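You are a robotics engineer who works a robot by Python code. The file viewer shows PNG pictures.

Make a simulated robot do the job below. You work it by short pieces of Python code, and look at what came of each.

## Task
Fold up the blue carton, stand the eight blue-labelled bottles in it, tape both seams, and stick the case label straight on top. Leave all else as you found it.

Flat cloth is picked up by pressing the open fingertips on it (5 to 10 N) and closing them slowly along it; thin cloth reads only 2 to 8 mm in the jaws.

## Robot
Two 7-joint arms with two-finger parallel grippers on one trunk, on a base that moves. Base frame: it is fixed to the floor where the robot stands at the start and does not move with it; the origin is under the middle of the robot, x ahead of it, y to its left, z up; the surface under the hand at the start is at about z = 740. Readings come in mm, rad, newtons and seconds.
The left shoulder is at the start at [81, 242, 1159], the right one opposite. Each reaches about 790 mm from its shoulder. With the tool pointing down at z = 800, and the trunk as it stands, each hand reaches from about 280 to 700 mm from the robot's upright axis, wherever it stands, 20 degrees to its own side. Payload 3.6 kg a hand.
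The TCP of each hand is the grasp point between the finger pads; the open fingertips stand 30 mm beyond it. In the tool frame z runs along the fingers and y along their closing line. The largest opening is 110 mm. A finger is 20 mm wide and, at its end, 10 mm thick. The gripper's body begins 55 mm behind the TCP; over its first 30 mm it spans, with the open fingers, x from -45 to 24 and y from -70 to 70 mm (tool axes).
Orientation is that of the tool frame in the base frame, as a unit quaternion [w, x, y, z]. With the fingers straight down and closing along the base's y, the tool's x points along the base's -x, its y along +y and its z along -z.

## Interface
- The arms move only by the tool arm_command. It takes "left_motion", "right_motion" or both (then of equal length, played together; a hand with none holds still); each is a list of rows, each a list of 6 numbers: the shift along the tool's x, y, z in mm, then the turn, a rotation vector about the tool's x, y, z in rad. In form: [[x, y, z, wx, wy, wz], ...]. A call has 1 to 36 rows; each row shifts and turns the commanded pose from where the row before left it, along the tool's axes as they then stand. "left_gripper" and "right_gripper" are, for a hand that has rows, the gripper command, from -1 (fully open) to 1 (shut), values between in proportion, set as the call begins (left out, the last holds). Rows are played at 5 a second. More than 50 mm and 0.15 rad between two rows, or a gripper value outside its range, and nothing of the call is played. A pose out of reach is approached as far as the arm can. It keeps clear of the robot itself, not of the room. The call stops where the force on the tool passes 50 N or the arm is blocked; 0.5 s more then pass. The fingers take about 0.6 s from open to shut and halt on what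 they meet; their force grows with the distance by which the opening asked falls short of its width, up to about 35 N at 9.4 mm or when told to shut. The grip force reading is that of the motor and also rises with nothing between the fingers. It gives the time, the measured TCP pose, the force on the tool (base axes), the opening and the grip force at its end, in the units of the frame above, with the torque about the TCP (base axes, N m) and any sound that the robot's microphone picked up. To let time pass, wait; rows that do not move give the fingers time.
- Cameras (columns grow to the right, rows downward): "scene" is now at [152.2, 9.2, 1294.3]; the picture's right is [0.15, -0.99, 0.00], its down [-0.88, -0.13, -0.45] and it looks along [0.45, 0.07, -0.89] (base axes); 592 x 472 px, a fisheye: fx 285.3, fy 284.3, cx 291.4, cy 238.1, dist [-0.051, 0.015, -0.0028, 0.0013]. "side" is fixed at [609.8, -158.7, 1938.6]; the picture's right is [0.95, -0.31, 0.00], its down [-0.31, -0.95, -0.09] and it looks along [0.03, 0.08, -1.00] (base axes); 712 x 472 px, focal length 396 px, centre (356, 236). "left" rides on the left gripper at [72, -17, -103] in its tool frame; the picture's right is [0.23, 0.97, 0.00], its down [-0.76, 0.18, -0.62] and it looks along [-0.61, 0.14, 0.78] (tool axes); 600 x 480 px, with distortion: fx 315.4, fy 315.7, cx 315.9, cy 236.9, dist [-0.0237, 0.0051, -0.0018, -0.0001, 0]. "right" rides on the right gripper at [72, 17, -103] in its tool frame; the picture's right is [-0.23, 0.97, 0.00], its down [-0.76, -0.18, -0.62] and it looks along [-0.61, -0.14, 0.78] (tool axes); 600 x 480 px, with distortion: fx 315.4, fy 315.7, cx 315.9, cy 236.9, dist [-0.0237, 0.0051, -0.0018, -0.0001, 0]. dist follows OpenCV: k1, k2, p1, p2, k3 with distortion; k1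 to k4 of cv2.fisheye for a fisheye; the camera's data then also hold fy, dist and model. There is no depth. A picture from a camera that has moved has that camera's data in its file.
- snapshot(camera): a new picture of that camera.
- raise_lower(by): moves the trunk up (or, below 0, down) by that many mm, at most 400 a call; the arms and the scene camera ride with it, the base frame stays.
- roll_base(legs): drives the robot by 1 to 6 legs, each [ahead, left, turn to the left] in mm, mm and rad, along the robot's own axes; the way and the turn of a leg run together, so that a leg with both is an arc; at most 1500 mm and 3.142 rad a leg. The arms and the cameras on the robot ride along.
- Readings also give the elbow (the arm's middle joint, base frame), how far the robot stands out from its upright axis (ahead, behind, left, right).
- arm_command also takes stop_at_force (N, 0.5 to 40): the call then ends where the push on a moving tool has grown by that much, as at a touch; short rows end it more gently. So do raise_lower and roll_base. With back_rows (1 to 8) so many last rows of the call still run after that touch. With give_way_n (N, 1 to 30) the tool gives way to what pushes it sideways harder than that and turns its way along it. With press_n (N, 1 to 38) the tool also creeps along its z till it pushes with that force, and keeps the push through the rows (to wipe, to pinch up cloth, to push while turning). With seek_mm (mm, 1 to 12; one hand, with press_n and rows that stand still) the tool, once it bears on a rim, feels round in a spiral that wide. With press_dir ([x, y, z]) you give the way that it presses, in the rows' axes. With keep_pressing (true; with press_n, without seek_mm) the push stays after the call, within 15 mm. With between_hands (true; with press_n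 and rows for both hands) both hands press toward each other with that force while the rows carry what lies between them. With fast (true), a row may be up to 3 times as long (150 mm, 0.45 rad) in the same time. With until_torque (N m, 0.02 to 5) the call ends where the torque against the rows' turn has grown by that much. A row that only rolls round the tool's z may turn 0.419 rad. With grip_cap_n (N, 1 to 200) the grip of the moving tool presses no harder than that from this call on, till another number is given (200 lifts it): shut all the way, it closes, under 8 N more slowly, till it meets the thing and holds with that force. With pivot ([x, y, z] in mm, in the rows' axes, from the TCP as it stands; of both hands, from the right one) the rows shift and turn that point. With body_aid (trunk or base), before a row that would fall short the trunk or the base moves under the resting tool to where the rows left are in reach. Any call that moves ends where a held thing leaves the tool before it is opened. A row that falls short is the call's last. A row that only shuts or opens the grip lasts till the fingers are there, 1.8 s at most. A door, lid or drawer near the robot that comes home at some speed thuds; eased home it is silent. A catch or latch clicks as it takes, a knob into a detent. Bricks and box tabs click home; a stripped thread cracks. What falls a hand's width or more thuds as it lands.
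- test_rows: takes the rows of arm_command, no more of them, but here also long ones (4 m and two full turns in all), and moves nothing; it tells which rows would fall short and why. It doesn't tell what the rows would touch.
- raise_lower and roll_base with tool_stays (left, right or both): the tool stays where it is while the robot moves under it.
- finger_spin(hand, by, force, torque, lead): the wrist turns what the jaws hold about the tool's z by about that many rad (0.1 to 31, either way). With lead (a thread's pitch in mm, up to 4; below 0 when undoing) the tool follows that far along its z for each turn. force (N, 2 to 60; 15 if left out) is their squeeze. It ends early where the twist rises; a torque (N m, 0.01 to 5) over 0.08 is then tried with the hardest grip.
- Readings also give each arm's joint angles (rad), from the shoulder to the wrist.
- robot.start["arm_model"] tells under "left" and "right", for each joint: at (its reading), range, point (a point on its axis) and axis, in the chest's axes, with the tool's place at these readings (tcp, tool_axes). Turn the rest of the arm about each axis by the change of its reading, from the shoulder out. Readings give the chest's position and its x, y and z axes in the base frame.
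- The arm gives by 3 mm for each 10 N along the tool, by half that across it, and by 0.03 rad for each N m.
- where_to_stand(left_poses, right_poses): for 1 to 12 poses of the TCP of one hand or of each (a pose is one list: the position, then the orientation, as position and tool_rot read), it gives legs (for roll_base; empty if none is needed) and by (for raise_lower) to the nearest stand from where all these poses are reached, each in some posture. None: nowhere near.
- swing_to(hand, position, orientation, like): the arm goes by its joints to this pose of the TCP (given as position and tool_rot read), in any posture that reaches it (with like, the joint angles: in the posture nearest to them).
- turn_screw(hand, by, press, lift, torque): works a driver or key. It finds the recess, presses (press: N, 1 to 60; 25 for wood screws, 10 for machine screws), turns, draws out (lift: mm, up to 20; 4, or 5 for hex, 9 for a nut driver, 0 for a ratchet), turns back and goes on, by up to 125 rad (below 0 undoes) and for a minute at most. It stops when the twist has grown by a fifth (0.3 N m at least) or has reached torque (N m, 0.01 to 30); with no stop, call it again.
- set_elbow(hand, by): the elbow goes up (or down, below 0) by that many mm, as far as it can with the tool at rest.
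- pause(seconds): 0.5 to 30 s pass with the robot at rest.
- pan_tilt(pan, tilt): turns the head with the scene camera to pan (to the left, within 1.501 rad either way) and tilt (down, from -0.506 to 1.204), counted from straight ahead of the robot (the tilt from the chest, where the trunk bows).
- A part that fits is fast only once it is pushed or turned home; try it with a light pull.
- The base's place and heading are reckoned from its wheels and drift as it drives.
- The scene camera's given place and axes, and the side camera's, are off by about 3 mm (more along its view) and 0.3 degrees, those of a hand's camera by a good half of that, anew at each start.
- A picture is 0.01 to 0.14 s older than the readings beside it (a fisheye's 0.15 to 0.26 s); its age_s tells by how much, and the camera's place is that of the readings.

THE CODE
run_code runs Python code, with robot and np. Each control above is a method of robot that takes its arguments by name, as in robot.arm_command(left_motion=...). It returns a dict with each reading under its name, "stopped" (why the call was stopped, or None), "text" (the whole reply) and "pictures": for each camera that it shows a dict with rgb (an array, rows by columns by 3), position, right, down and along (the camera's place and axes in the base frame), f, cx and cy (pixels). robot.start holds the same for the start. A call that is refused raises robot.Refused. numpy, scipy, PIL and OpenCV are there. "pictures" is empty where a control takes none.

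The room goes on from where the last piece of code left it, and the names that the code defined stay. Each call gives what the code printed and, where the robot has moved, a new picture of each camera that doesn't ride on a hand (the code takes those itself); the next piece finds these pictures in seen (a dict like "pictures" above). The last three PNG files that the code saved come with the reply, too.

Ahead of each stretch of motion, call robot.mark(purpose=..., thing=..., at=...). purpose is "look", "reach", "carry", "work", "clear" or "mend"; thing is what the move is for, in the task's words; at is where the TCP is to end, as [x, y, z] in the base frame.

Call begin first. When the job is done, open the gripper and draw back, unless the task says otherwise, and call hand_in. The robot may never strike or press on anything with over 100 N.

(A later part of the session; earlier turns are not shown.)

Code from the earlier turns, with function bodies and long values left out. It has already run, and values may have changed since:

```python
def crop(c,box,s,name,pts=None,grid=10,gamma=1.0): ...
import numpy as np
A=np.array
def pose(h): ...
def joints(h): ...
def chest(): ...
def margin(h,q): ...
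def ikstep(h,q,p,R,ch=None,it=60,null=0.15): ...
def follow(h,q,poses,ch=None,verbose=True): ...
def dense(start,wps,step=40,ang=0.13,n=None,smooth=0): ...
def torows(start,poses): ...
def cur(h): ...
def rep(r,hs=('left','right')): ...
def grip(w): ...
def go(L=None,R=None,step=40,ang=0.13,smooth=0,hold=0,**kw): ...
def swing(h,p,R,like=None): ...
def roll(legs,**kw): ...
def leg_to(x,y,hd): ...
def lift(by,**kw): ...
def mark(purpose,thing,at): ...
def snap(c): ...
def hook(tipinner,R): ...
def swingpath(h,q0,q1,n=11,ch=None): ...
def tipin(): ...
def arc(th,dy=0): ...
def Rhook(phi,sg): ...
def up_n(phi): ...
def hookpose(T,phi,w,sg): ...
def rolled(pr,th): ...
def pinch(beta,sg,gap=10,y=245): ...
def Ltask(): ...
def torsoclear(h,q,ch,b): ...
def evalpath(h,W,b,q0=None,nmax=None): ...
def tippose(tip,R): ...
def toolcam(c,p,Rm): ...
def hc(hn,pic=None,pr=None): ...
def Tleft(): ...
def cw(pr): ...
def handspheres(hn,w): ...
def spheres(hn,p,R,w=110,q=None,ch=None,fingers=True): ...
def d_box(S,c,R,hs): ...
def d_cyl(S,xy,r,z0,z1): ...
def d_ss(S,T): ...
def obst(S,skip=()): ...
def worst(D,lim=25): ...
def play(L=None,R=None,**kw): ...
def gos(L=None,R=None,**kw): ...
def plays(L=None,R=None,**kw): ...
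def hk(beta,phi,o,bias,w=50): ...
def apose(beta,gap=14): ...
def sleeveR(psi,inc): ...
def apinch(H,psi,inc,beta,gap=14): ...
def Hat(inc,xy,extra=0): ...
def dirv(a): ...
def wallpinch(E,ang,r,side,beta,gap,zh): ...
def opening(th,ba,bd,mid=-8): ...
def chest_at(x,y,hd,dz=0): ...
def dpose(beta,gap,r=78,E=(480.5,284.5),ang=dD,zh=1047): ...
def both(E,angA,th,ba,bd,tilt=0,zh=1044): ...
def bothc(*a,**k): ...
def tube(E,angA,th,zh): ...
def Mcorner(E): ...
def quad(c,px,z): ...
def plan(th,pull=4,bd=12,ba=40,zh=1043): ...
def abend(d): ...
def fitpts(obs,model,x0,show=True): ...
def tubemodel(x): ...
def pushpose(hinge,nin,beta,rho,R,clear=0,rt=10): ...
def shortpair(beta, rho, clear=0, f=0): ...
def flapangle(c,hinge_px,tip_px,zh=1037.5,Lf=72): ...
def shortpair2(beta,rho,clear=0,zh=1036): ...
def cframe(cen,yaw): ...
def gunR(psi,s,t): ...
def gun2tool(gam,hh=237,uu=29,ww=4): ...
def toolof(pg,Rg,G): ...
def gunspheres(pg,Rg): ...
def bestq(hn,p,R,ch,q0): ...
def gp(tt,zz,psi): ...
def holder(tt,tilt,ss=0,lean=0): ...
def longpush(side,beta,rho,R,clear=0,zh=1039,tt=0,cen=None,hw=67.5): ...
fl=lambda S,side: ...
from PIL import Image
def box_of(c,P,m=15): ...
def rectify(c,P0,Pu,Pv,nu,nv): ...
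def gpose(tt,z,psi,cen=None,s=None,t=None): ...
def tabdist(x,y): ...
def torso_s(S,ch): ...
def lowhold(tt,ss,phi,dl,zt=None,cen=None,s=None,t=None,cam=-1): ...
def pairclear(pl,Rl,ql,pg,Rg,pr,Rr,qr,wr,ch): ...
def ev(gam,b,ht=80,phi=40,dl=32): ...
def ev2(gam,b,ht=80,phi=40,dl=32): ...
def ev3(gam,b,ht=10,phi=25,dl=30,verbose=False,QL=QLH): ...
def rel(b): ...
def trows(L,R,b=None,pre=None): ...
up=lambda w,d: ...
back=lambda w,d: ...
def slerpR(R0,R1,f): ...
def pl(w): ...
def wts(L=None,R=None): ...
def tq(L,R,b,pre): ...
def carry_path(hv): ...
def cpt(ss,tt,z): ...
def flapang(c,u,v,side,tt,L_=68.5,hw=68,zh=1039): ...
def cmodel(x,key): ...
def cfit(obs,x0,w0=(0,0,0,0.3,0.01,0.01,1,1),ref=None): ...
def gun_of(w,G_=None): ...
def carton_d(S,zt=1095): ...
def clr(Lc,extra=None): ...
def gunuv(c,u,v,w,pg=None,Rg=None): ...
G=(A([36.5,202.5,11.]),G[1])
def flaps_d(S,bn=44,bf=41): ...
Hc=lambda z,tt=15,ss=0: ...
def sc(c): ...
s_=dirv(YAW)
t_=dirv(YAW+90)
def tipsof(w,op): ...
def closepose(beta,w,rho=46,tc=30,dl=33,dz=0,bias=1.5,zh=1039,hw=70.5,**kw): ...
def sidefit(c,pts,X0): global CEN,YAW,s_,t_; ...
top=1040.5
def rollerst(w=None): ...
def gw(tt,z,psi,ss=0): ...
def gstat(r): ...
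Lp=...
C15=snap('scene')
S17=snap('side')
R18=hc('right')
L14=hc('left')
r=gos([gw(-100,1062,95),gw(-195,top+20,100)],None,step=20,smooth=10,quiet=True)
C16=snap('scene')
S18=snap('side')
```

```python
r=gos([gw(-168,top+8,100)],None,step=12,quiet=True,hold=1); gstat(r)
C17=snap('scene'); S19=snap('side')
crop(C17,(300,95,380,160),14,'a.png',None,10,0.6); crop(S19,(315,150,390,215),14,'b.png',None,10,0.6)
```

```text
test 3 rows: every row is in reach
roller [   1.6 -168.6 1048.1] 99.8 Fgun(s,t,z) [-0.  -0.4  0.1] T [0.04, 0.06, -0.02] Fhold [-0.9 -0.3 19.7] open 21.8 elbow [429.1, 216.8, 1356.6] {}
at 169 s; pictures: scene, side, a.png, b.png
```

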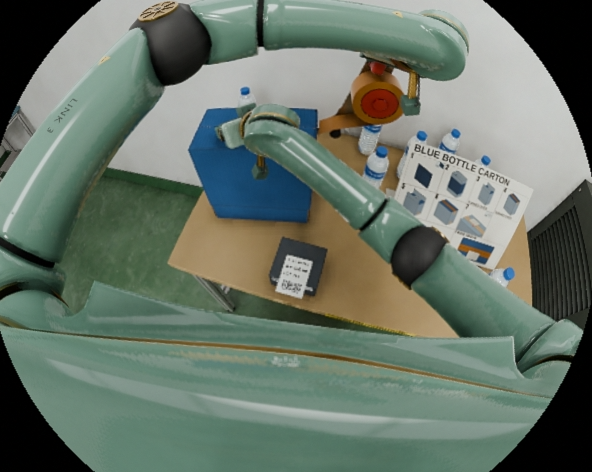

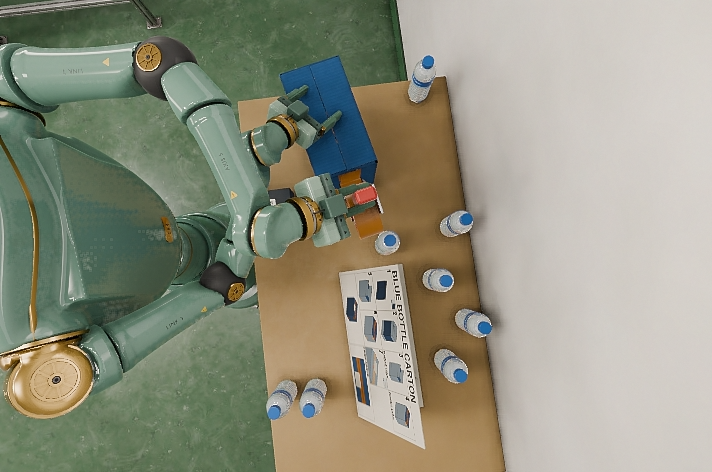

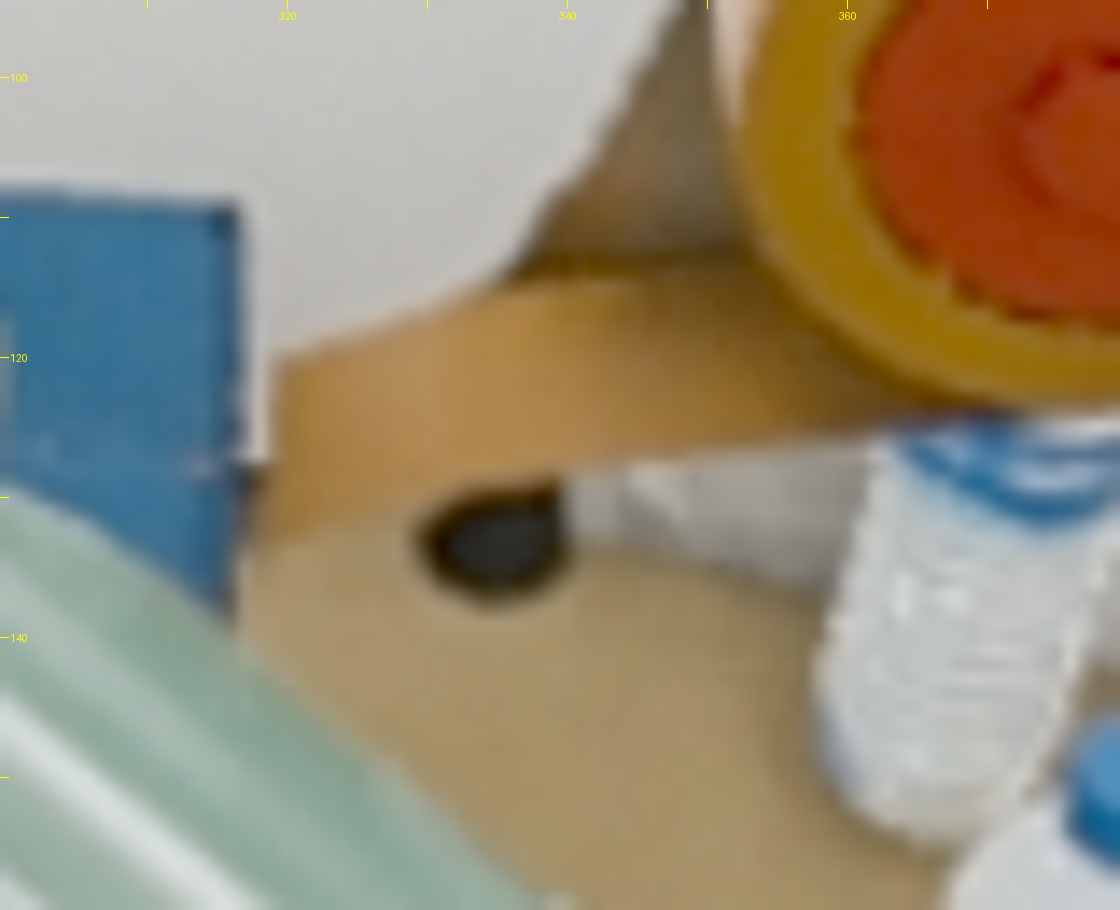

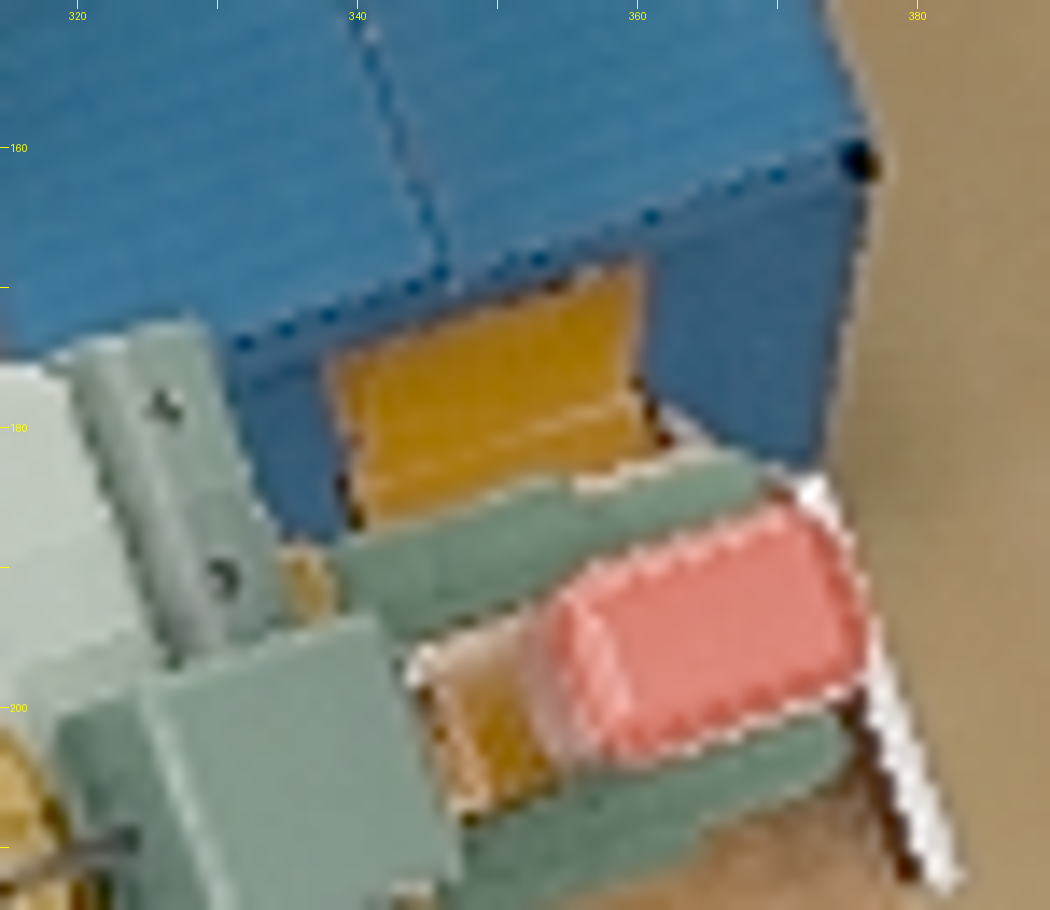

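```python
mark('work','tape the bottom seam',gw(-110,1041,98)[0])
Lp=[gw(-162,1036,100),gw(-156,1025,100),gw(-150,1018,100),gw(-143,1016,100),gw(-137,1016,100),gw(-135,1018,100)]+[gw(-135,z,100) for z in(1023,1028,1033,1037)]+[gw(-133,1040,100),gw(-129,1041,100),gw(-124,1041,99.5),gw(-118,1041,99),gw(-112,1041,98.5)]
r=plays(Lp+[Lp[-1]]*2,None,quiet=True); gstat(r)
C17=snap('scene'); S19=snap('side')
crop(C17,(280,85,360,150),14,'a.png',None,10,0.6); crop(S19,(305,130,390,215),12,'b.png',None,10,0.6)
```

```text
test 17 rows: every row is in reach
roller [   2.3 -127.3 1043.2] 95.8 Fgun(s,t,z) [  0.3 -10.4  12.2] T [-1.53, -0.41, -0.33] Fhold [ 0.1  0.  19. ] open 23.2 elbow [441.8, 288.1, 1355.4] {'heard': 'rip, rip'}
at 172 s; pictures: scene, side, a.png, b.png
```

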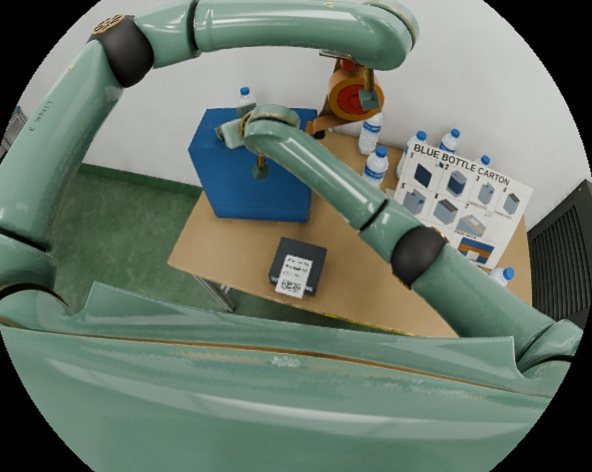

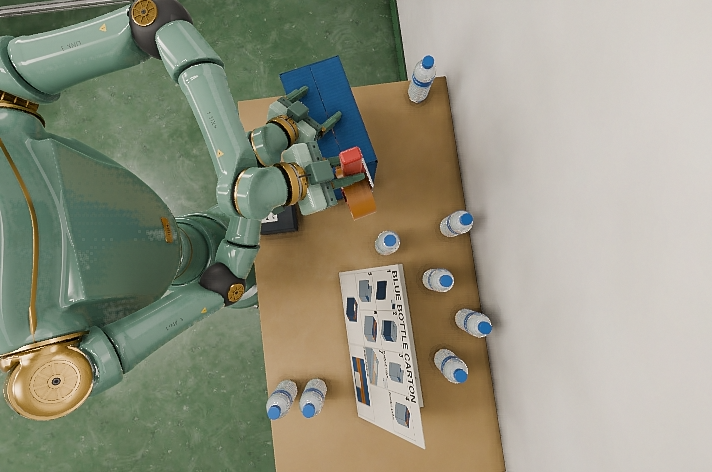

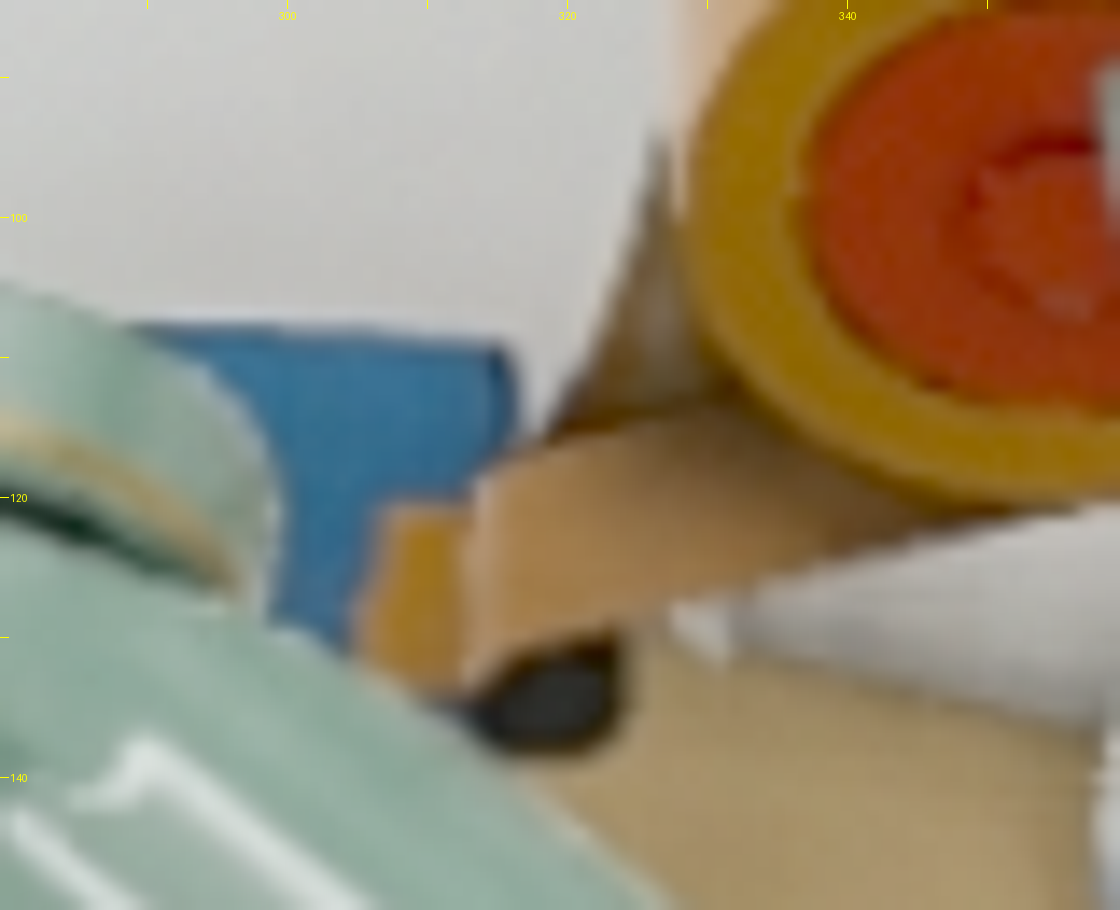

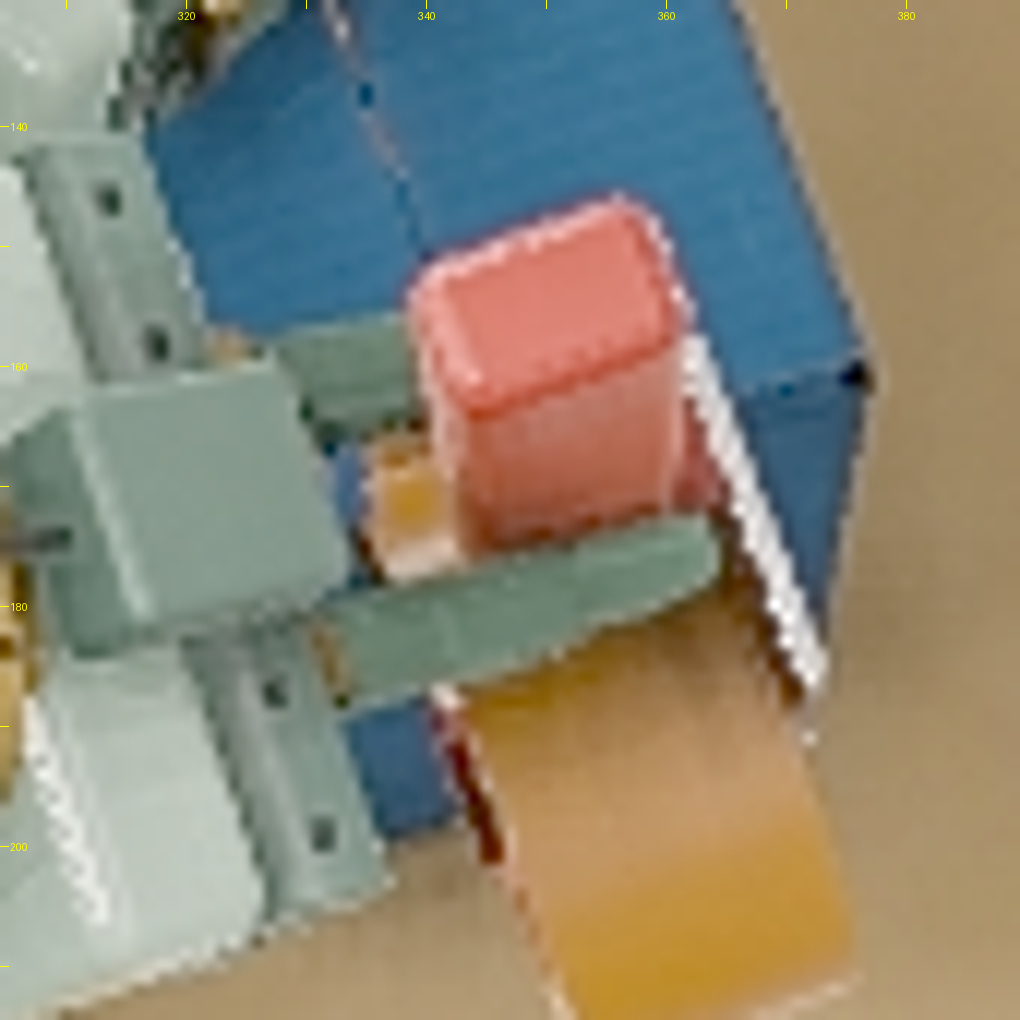

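```python
Lp=[gw(-117,1043,98.5),gw(-120,1045,98.5),gw(-118,1045.5,98.5),gw(-113,1045,98.5),gw(-108,1044.5,98)]
r=plays(Lp+[Lp[-1]]*2,None,quiet=True); gstat(r)
C17=snap('scene'); S19=snap('side'); L15=hc('left')
crop(C17,(280,85,360,150),14,'a.png',None,10,0.6)
Image.fromarray(np.hstack([L14['rgb'][:300,100:500],L15['rgb'][:300,100:500]])).resize((1600,600)).save('b.png')
```

```text
test 7 rows: every row is in reach
roller [   3.  -123.6 1045.4] 95.2 Fgun(s,t,z) [  1.6 -10.    8.9] T [-1.59, -0.46, -0.28] Fhold [ 0.2 -0.2 18.5] open 24.0 elbow [439.7, 293.6, 1355.8] {}
at 174 s; pictures: scene, side, a.png, b.png
```

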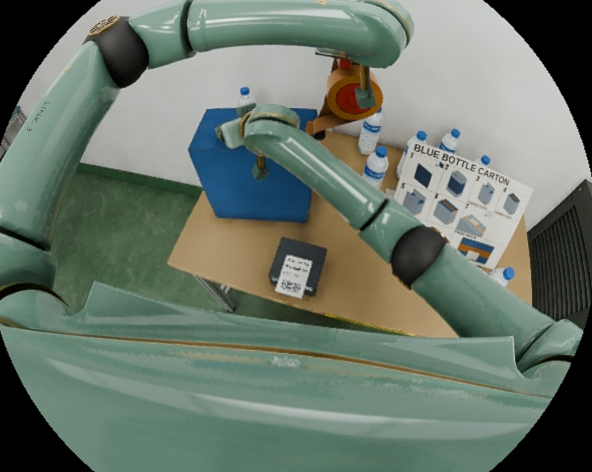

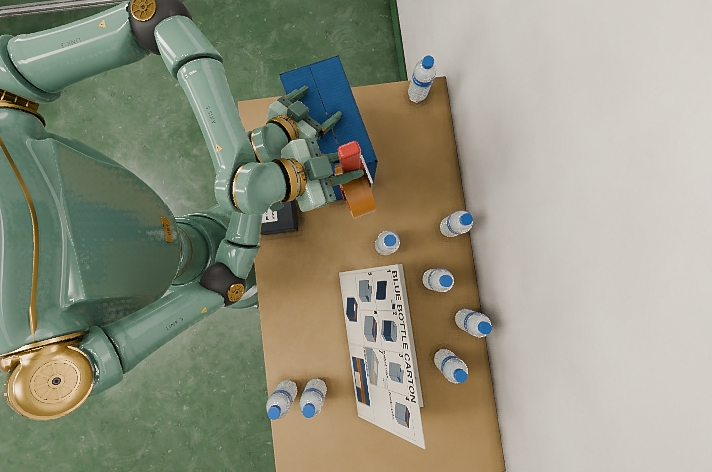

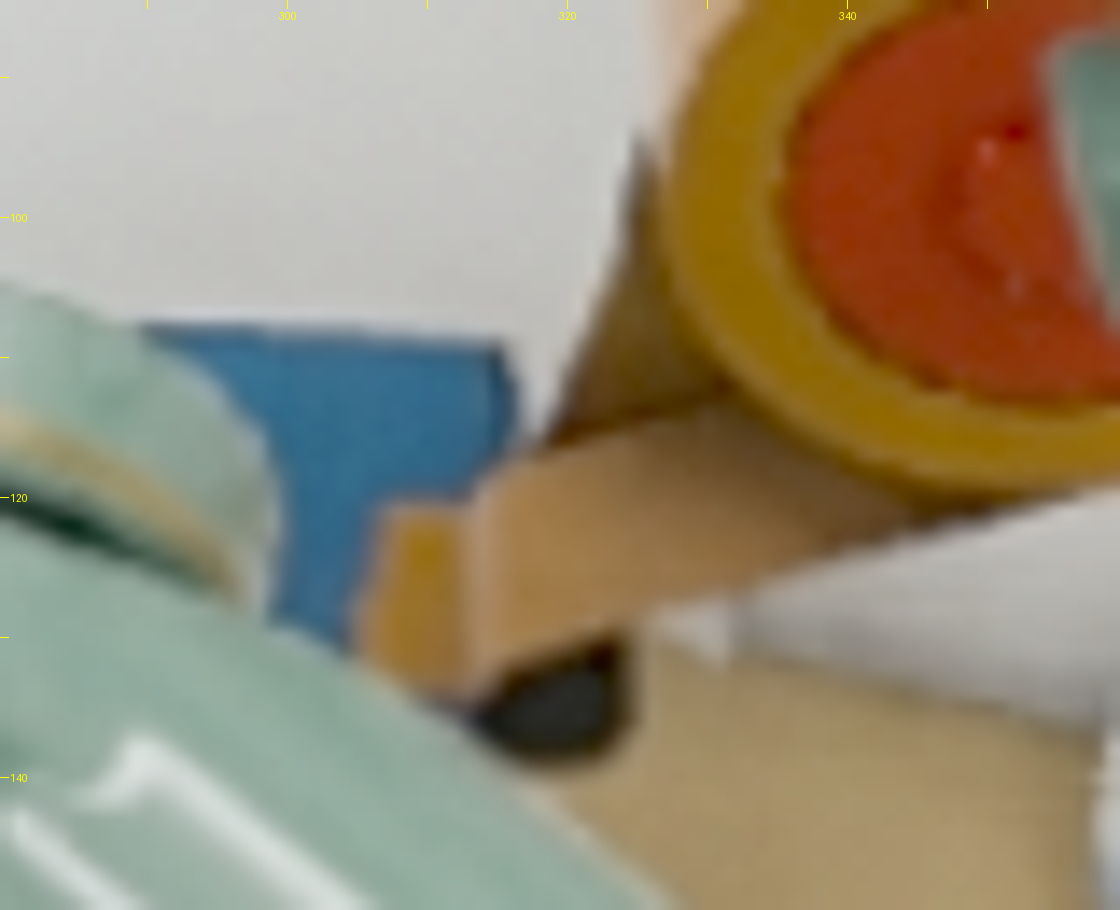

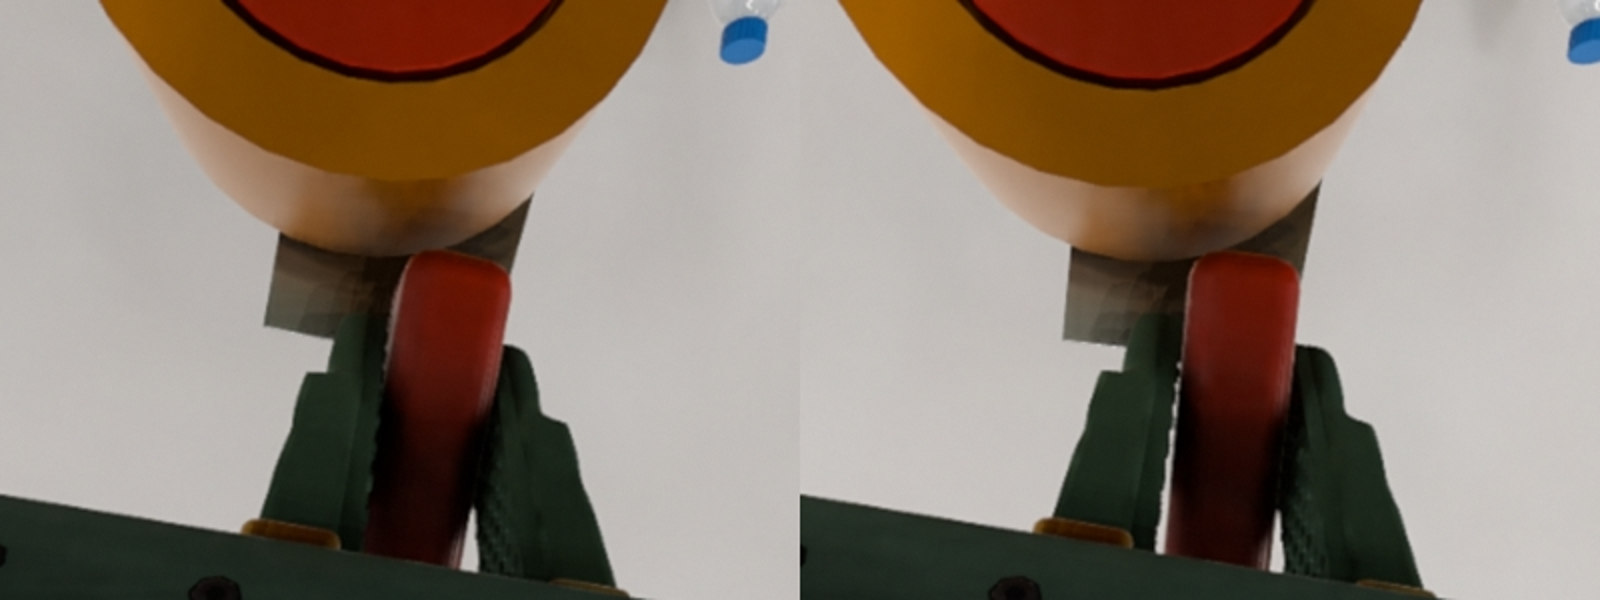

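```python
mark('mend','tape the bottom seam',gw(-124,1049,92)[0])
Lp=[gw(-118,1046,98),gw(-127,1048,97),gw(-130,1050,96),gw(-128,1051,94),gw(-125,1050,92)]
r=plays(Lp+[Lp[-1]]*2,None,quiet=True); gstat(r)
C17=snap('scene'); L15=hc('left')
pg,Rg=gun_of(pose('left')); GP=[pg+Rg@A(v,float) for v in[(0,0,25),(26,11.3,25)]]
crop(C17,(280,85,360,150),14,'a.png',GP,10,0.6)
Image.fromarray(np.hstack([L14['rgb'][:300,100:500],L15['rgb'][:300,100:500]])).resize((1600,600)).save('b.png')
```

```text
test 7 rows: every row is in reach
roller [   2.9 -122.5 1049.1] 92.3 Fgun(s,t,z) [ 0.2 -0.1 -0.2] T [0.05, 0.02, 0.0] Fhold [-0.4  0.2 19.4] open 22.0 elbow [441.9, 305.3, 1359.1] {}
at 175 s; pictures: scene, side, a.png, b.png
```

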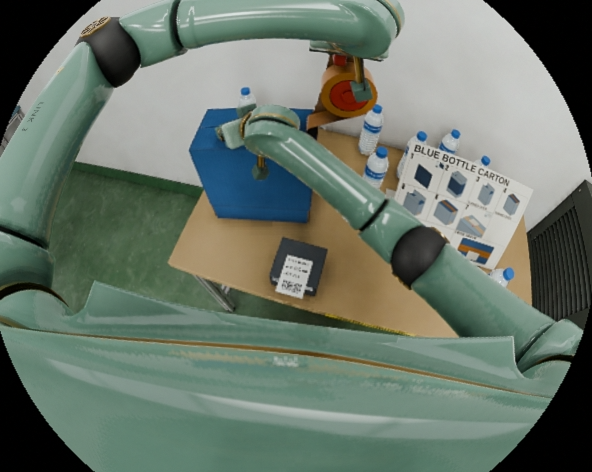

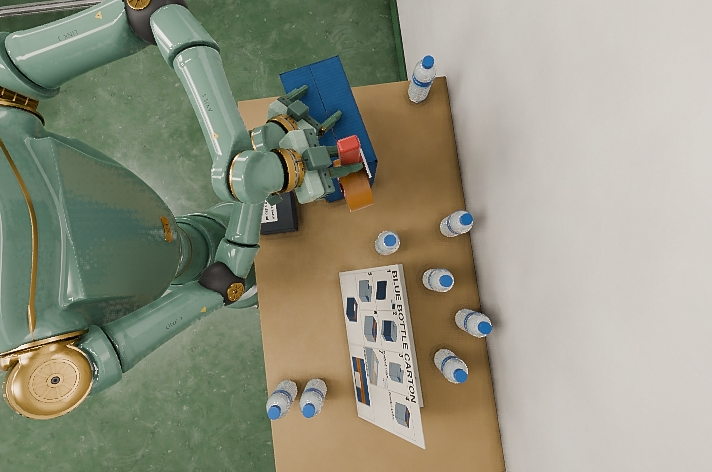

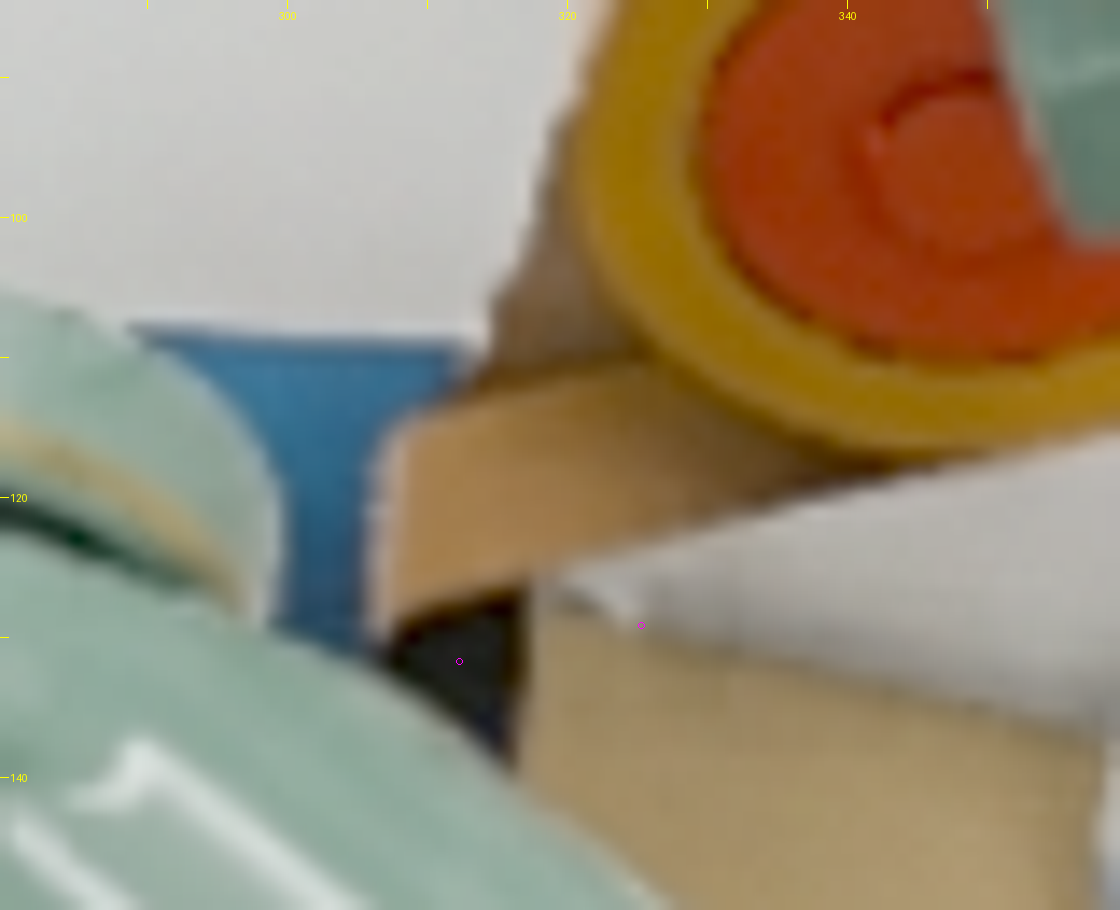

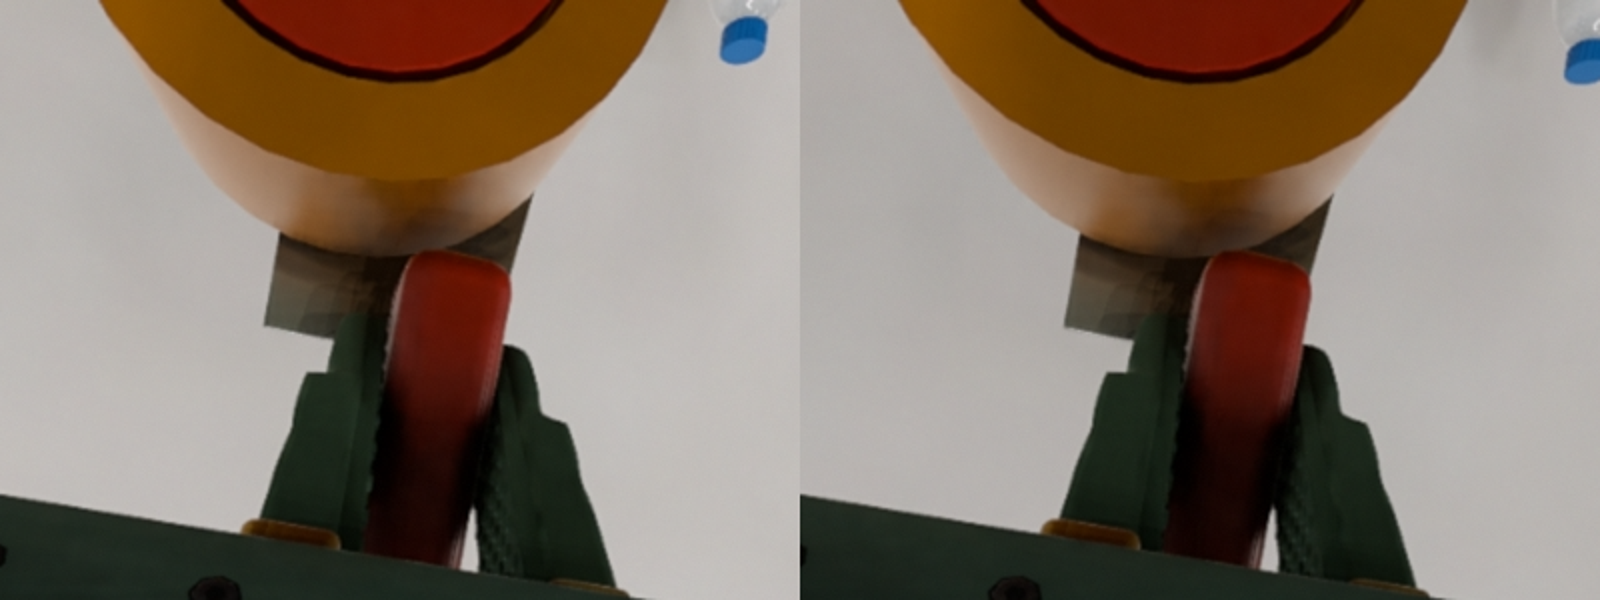

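```python
mark('work','tape the bottom seam',gw(-65,1042,90)[0])
Lp=[gw(-124,1047,91,-1),gw(-124,1044.5,90,-1),gw(-124,1042.5,90,-1)]
r=play(Lp+[Lp[-1]]*2,None,quiet=True); gstat(r)
V=r['left_mean force'][2]+4.05
ZR=1042.5+np.clip((V-10)*0.22,-3,2); print(ZR)
Lp=[gw(tt,ZR,90,-1) for tt in(-120,-112,-104,-96,-88,-80,-72,-66)]
r=plays(Lp+[Lp[-1]]*2,None,quiet=True); gstat(r)
C17=snap('scene'); R19=hc('right')
crop(C17,(270,85,350,150),14,'a.png',None,10,0.6); Image.fromarray(R19['rgb'][::-1,::-1]).resize((1200,960)).save('b.png')
```

```text
roller [   1.3 -122.1 1048.4] 90.5 Fgun(s,t,z) [ 0.1 -1.2 10.2] T [0.2, 0.09, -0.03] Fhold [ 0.6 -0.1 18.2] open 22.0 elbow [444.3, 316.7, 1356.4] {}
1042.5506
test 10 rows: every row is in reach
roller [  -0.3  -65.2 1047.4] 90.3 Fgun(s,t,z) [ 0.  -1.3 12.2] T [0.21, 0.04, 0.01] Fhold [ 0.1  0.1 19.2] open 22.0 elbow [432.2, 376.2, 1356.2] {'heard': 'rip'}
at 179 s; pictures: scene, side, a.png, b.png
```

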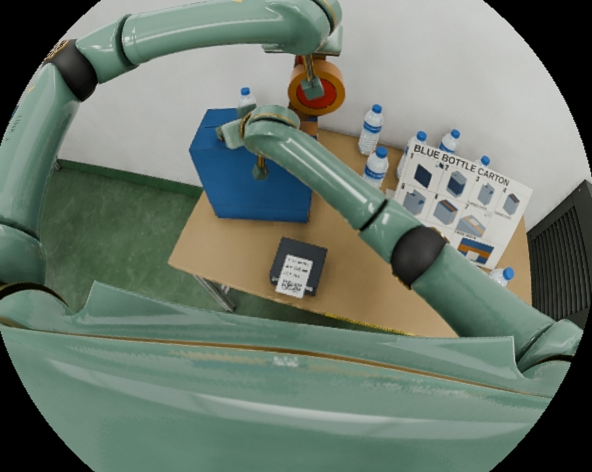

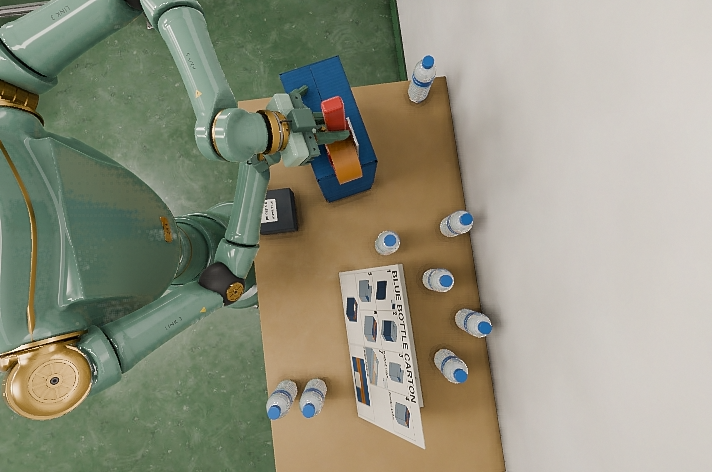

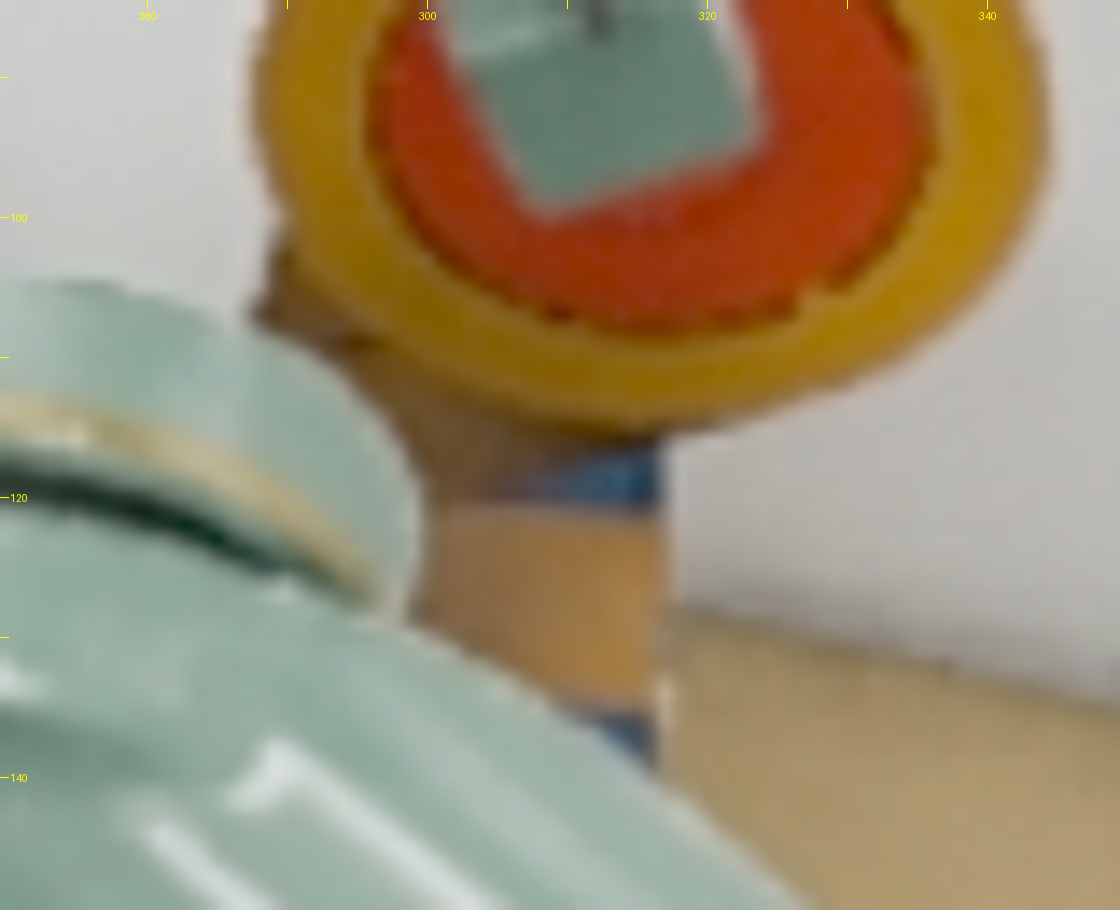

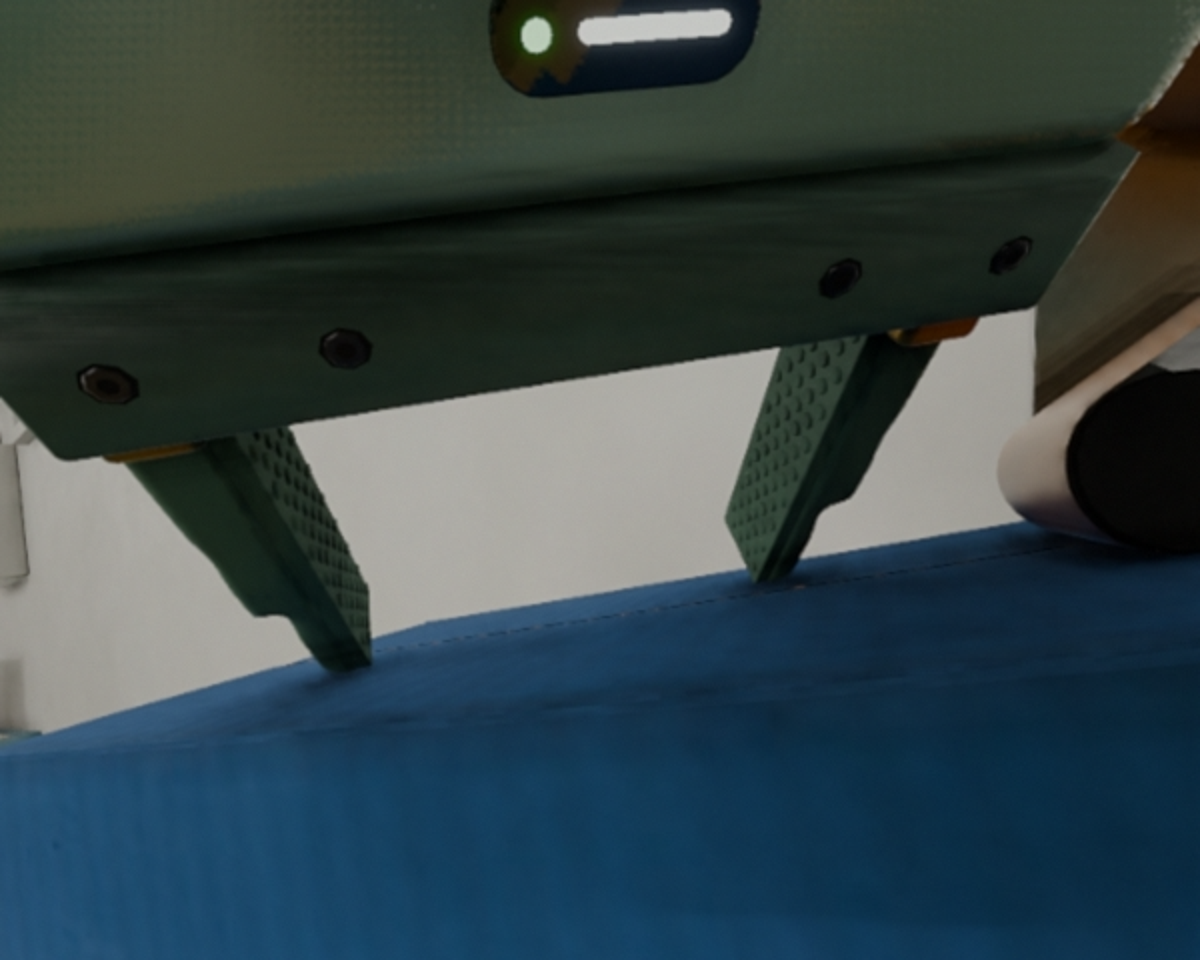

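```python
H2=lambda z:lowhold(15,-55,25,26,zt=z)
q=joints('left'); qr,_,_=ikstep('right',joints('right'),*H2(1040)); SRn=spheres('right',*H2(1040),0,qr); print(qr,torsoclear('right',qr,chest(),None))
for k in [(-66,1048,90),(-30,1048,90),(0,1048,90),(40,1048,90),(80,1048,88),(120,1048,80)]:
    g=gpose(*k); w=toolof(*g,G); q,ep,er=ikstep('left',q,*w)
    print(k,q,'%.0f'%ep,'arm %.0f gun %.0f'%(d_ss(spheres('left',*w,20,q),SRn),d_ss(gunspheres(*g),SRn)))
hp=cur('right'); SLn=np.r_[gunspheres(*gun_of(pose('left'))),spheres('left',*pose('left'),20,joints('left'))]
Rh1=[(hp[0]+[0,0,6],hp[1]),(hp[0]+[0,0,13]+3*t_,hp[1]),(hp[0]+[0,0,19]+6*t_-3*s_,hp[1])]
Rh2=dense(Rh1[-1],[H2(1050),H2(1040),H2(1032)],step=14,smooth=5)
print([round(d_ss(spheres('right',*w,op),SLn)) for w,op in zip(Rh1+Rh2,[88,88,88,70,40,10,0,0,0,0,0,0])])
r=play(None,Rh1+Rh2,test=True)
```

```text
[ 0.65 -0.11 -1.07  1.55  0.12 -1.22  1.1 ] 44.545393590997975
(-66, 1048, 90) [ 1.74  0.36 -1.56  1.79  1.31 -1.85  2.1 ] 0 arm 64 gun 64
(-30, 1048, 90) [ 1.71  0.47 -1.53  1.87  1.29 -1.84  2.05] 0 arm 54 gun 38
(0, 1048, 90) [ 1.69  0.56 -1.5   1.93  1.27 -1.82  2.  ] 0 arm 53 gun 21
(40, 1048, 90) [ 1.66  0.68 -1.47  1.99  1.25 -1.77  1.93] 0 arm 62 gun 23
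(80, 1048, 88) [ 1.62  0.84 -1.41  2.04  1.23 -1.67  1.82] 0 arm 87 gun 43
(120, 1048, 80) [ 1.54  1.08 -1.32  2.07  1.21 -1.39  1.64] 0 arm 129 gun 75
[19, 18, 16, 20, 27, 36, 47, 58, 62]
test 9 rows: every row is in reach
at 179 s; pictures: scene, side
```

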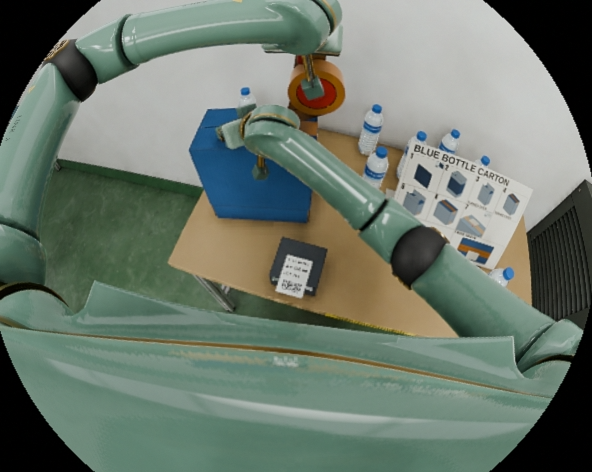

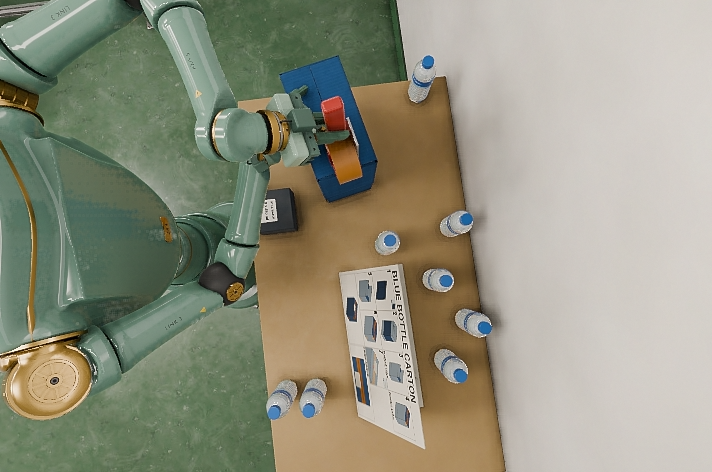

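```python
mark('work','hold the carton',H2(1032)[0])
r=play(None,Rh1,quiet=True); gstat(r)
r=play(None,Rh2+[Rh2[-1]]*2,rg=1.0,quiet=True); gstat(r)
R20=hc('right'); Image.fromarray(R20['rgb'][::-1,::-1]).resize((1200,960)).save('b.png')
print(tipsof(pose('right'),0))
```

```text
roller [  -0.2  -64.  1047. ] 90.3 Fgun(s,t,z) [-0.4 -0.9 13.2] T [0.29, 0.18, 0.01] Fhold [ 0.5  0.6 -0.5] open 22.0 elbow [437.5, 374.3, 1355.8] {}
roller [   0.8  -64.4 1047.9] 90.4 Fgun(s,t,z) [ 0.3 -1.  11.4] T [0.3, 0.06, 0.03] Fhold [ 0.4 -0.4 18.3] open 22.0 elbow [435.4, 377.1, 1357.8] {}
[[ -58.31   21.65 1038.98]
 [ -54.12   12.57 1038.81]]
at 182 s; pictures: scene, side, b.png
```

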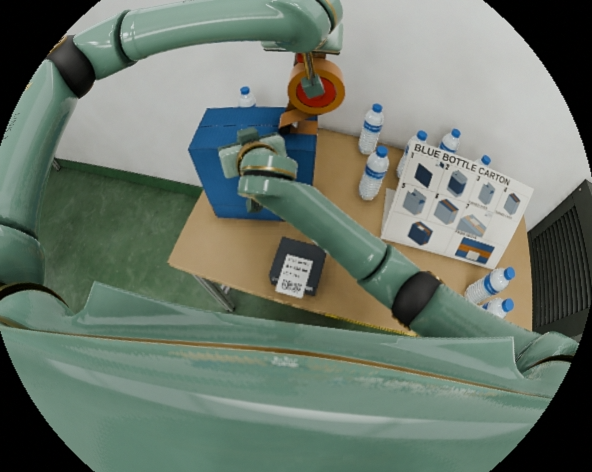

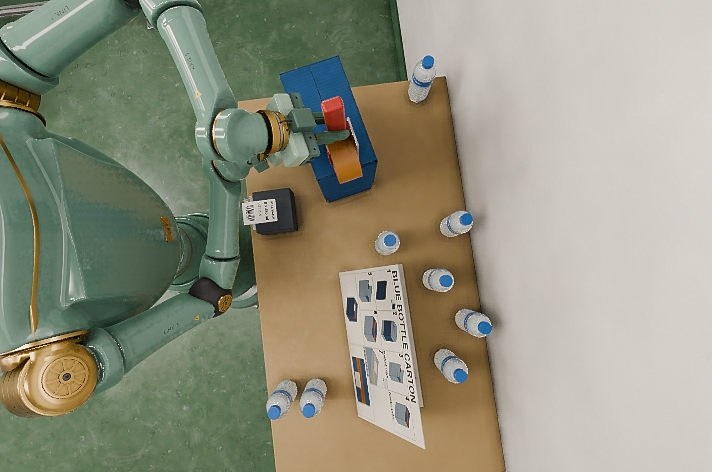

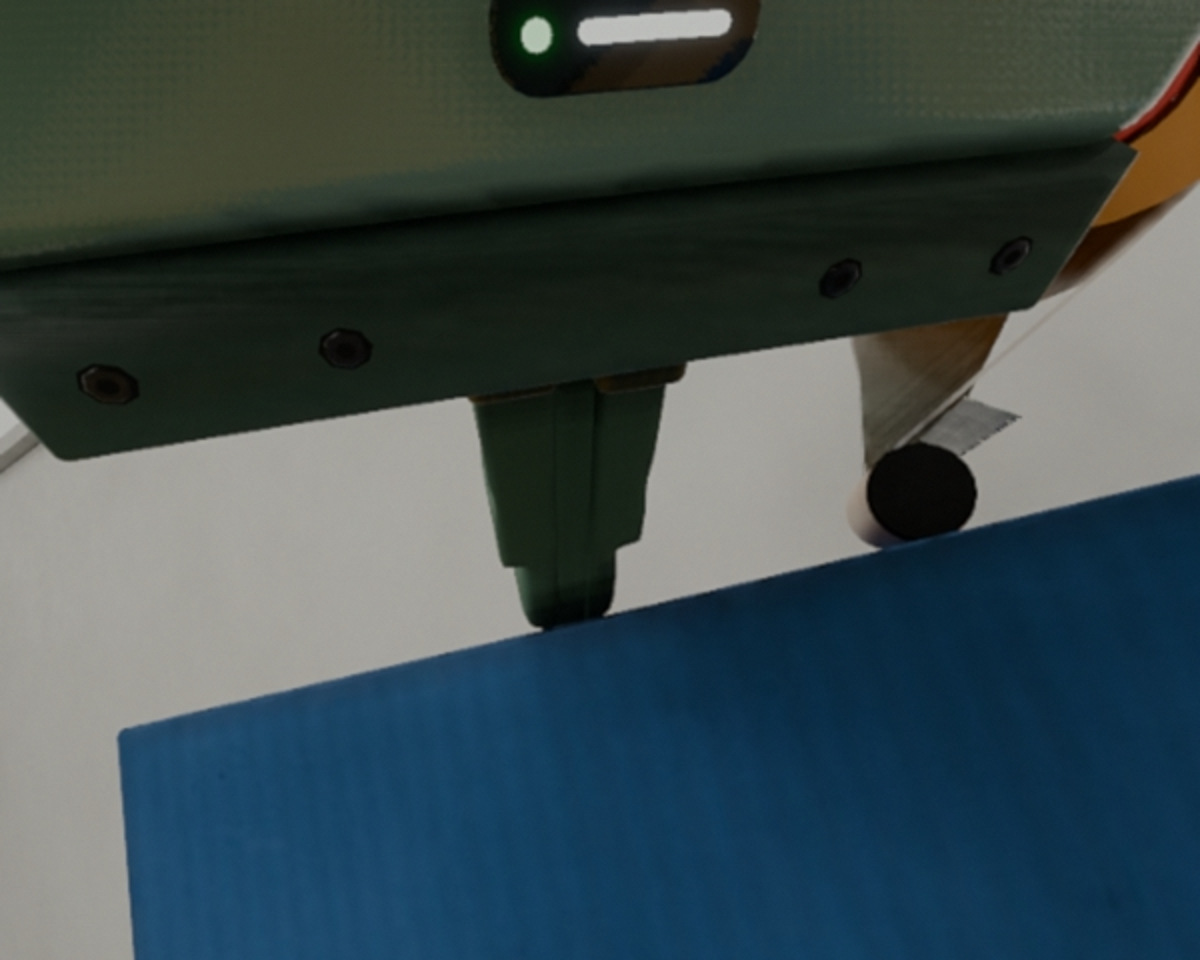

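```python
def interpK(K,n):
    K=A(K,float); d=np.r_[0,np.cumsum(np.maximum(np.hypot(*np.diff(K[:,:2],axis=0).T)/n[0],np.abs(np.diff(K[:,2]))/n[1]))]
    N=int(np.ceil(d[-1])); return [tuple(np.interp(x,d,K[:,j]) for j in range(3)) for x in np.linspace(0,d[-1],N+1)[1:]]
Ktop=interpK([(-66,ZR,90),(60,ZR,88),(122,ZR,80)],(11,5))
Kend=interpK([(122,ZR,80),(134,ZR,73),(139.5,1041,61),(142.5,1037,49),(144.5,1030,37),(144.5,1020,28),(144.5,962,25)],(7,5))
Kcut=interpK([(144.5,962,25),(149,960,50),(160,950,70)],(7,5))
r=play([gw(*k,-1) for k in Ktop+Kend+Kcut],None,test=True)
mark('work','tape the bottom seam',gw(*Ktop[-1])[0])
r=plays([gw(*k,-1) for k in Ktop]+[gw(*Ktop[-1],-1)]*2,None,quiet=True); gstat(r); print(joints('left'))
C18=snap('scene'); S20=snap('side'); R21=hc('right')
crop(C18,(170,60,340,200),7,'a.png',None,10,0.7); crop(S20,(260,30,400,215),6,'b.png',None,10,0.7)
Image.fromarray(R21['rgb'][::-1,::-1]).resize((1200,960)).save('c.png')
```

```text
test 46 rows: every row is in reach
test 20 rows: every row is in reach
roller [   2.2  118.9 1046.8] 79.4 Fgun(s,t,z) [-0.  -0.8 11.8] T [-0.18, 0.05, 0.01] Fhold [-0.   0.3 18.2] open 22.0 elbow [310.1, 564.3, 1327.3] {'heard': 'rip, rip, rip'}
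[ 1.68  1.1  -1.48  2.07  1.21 -1.31  1.66]
at 186 s; pictures: scene, side, a.png, b.png, c.png
```

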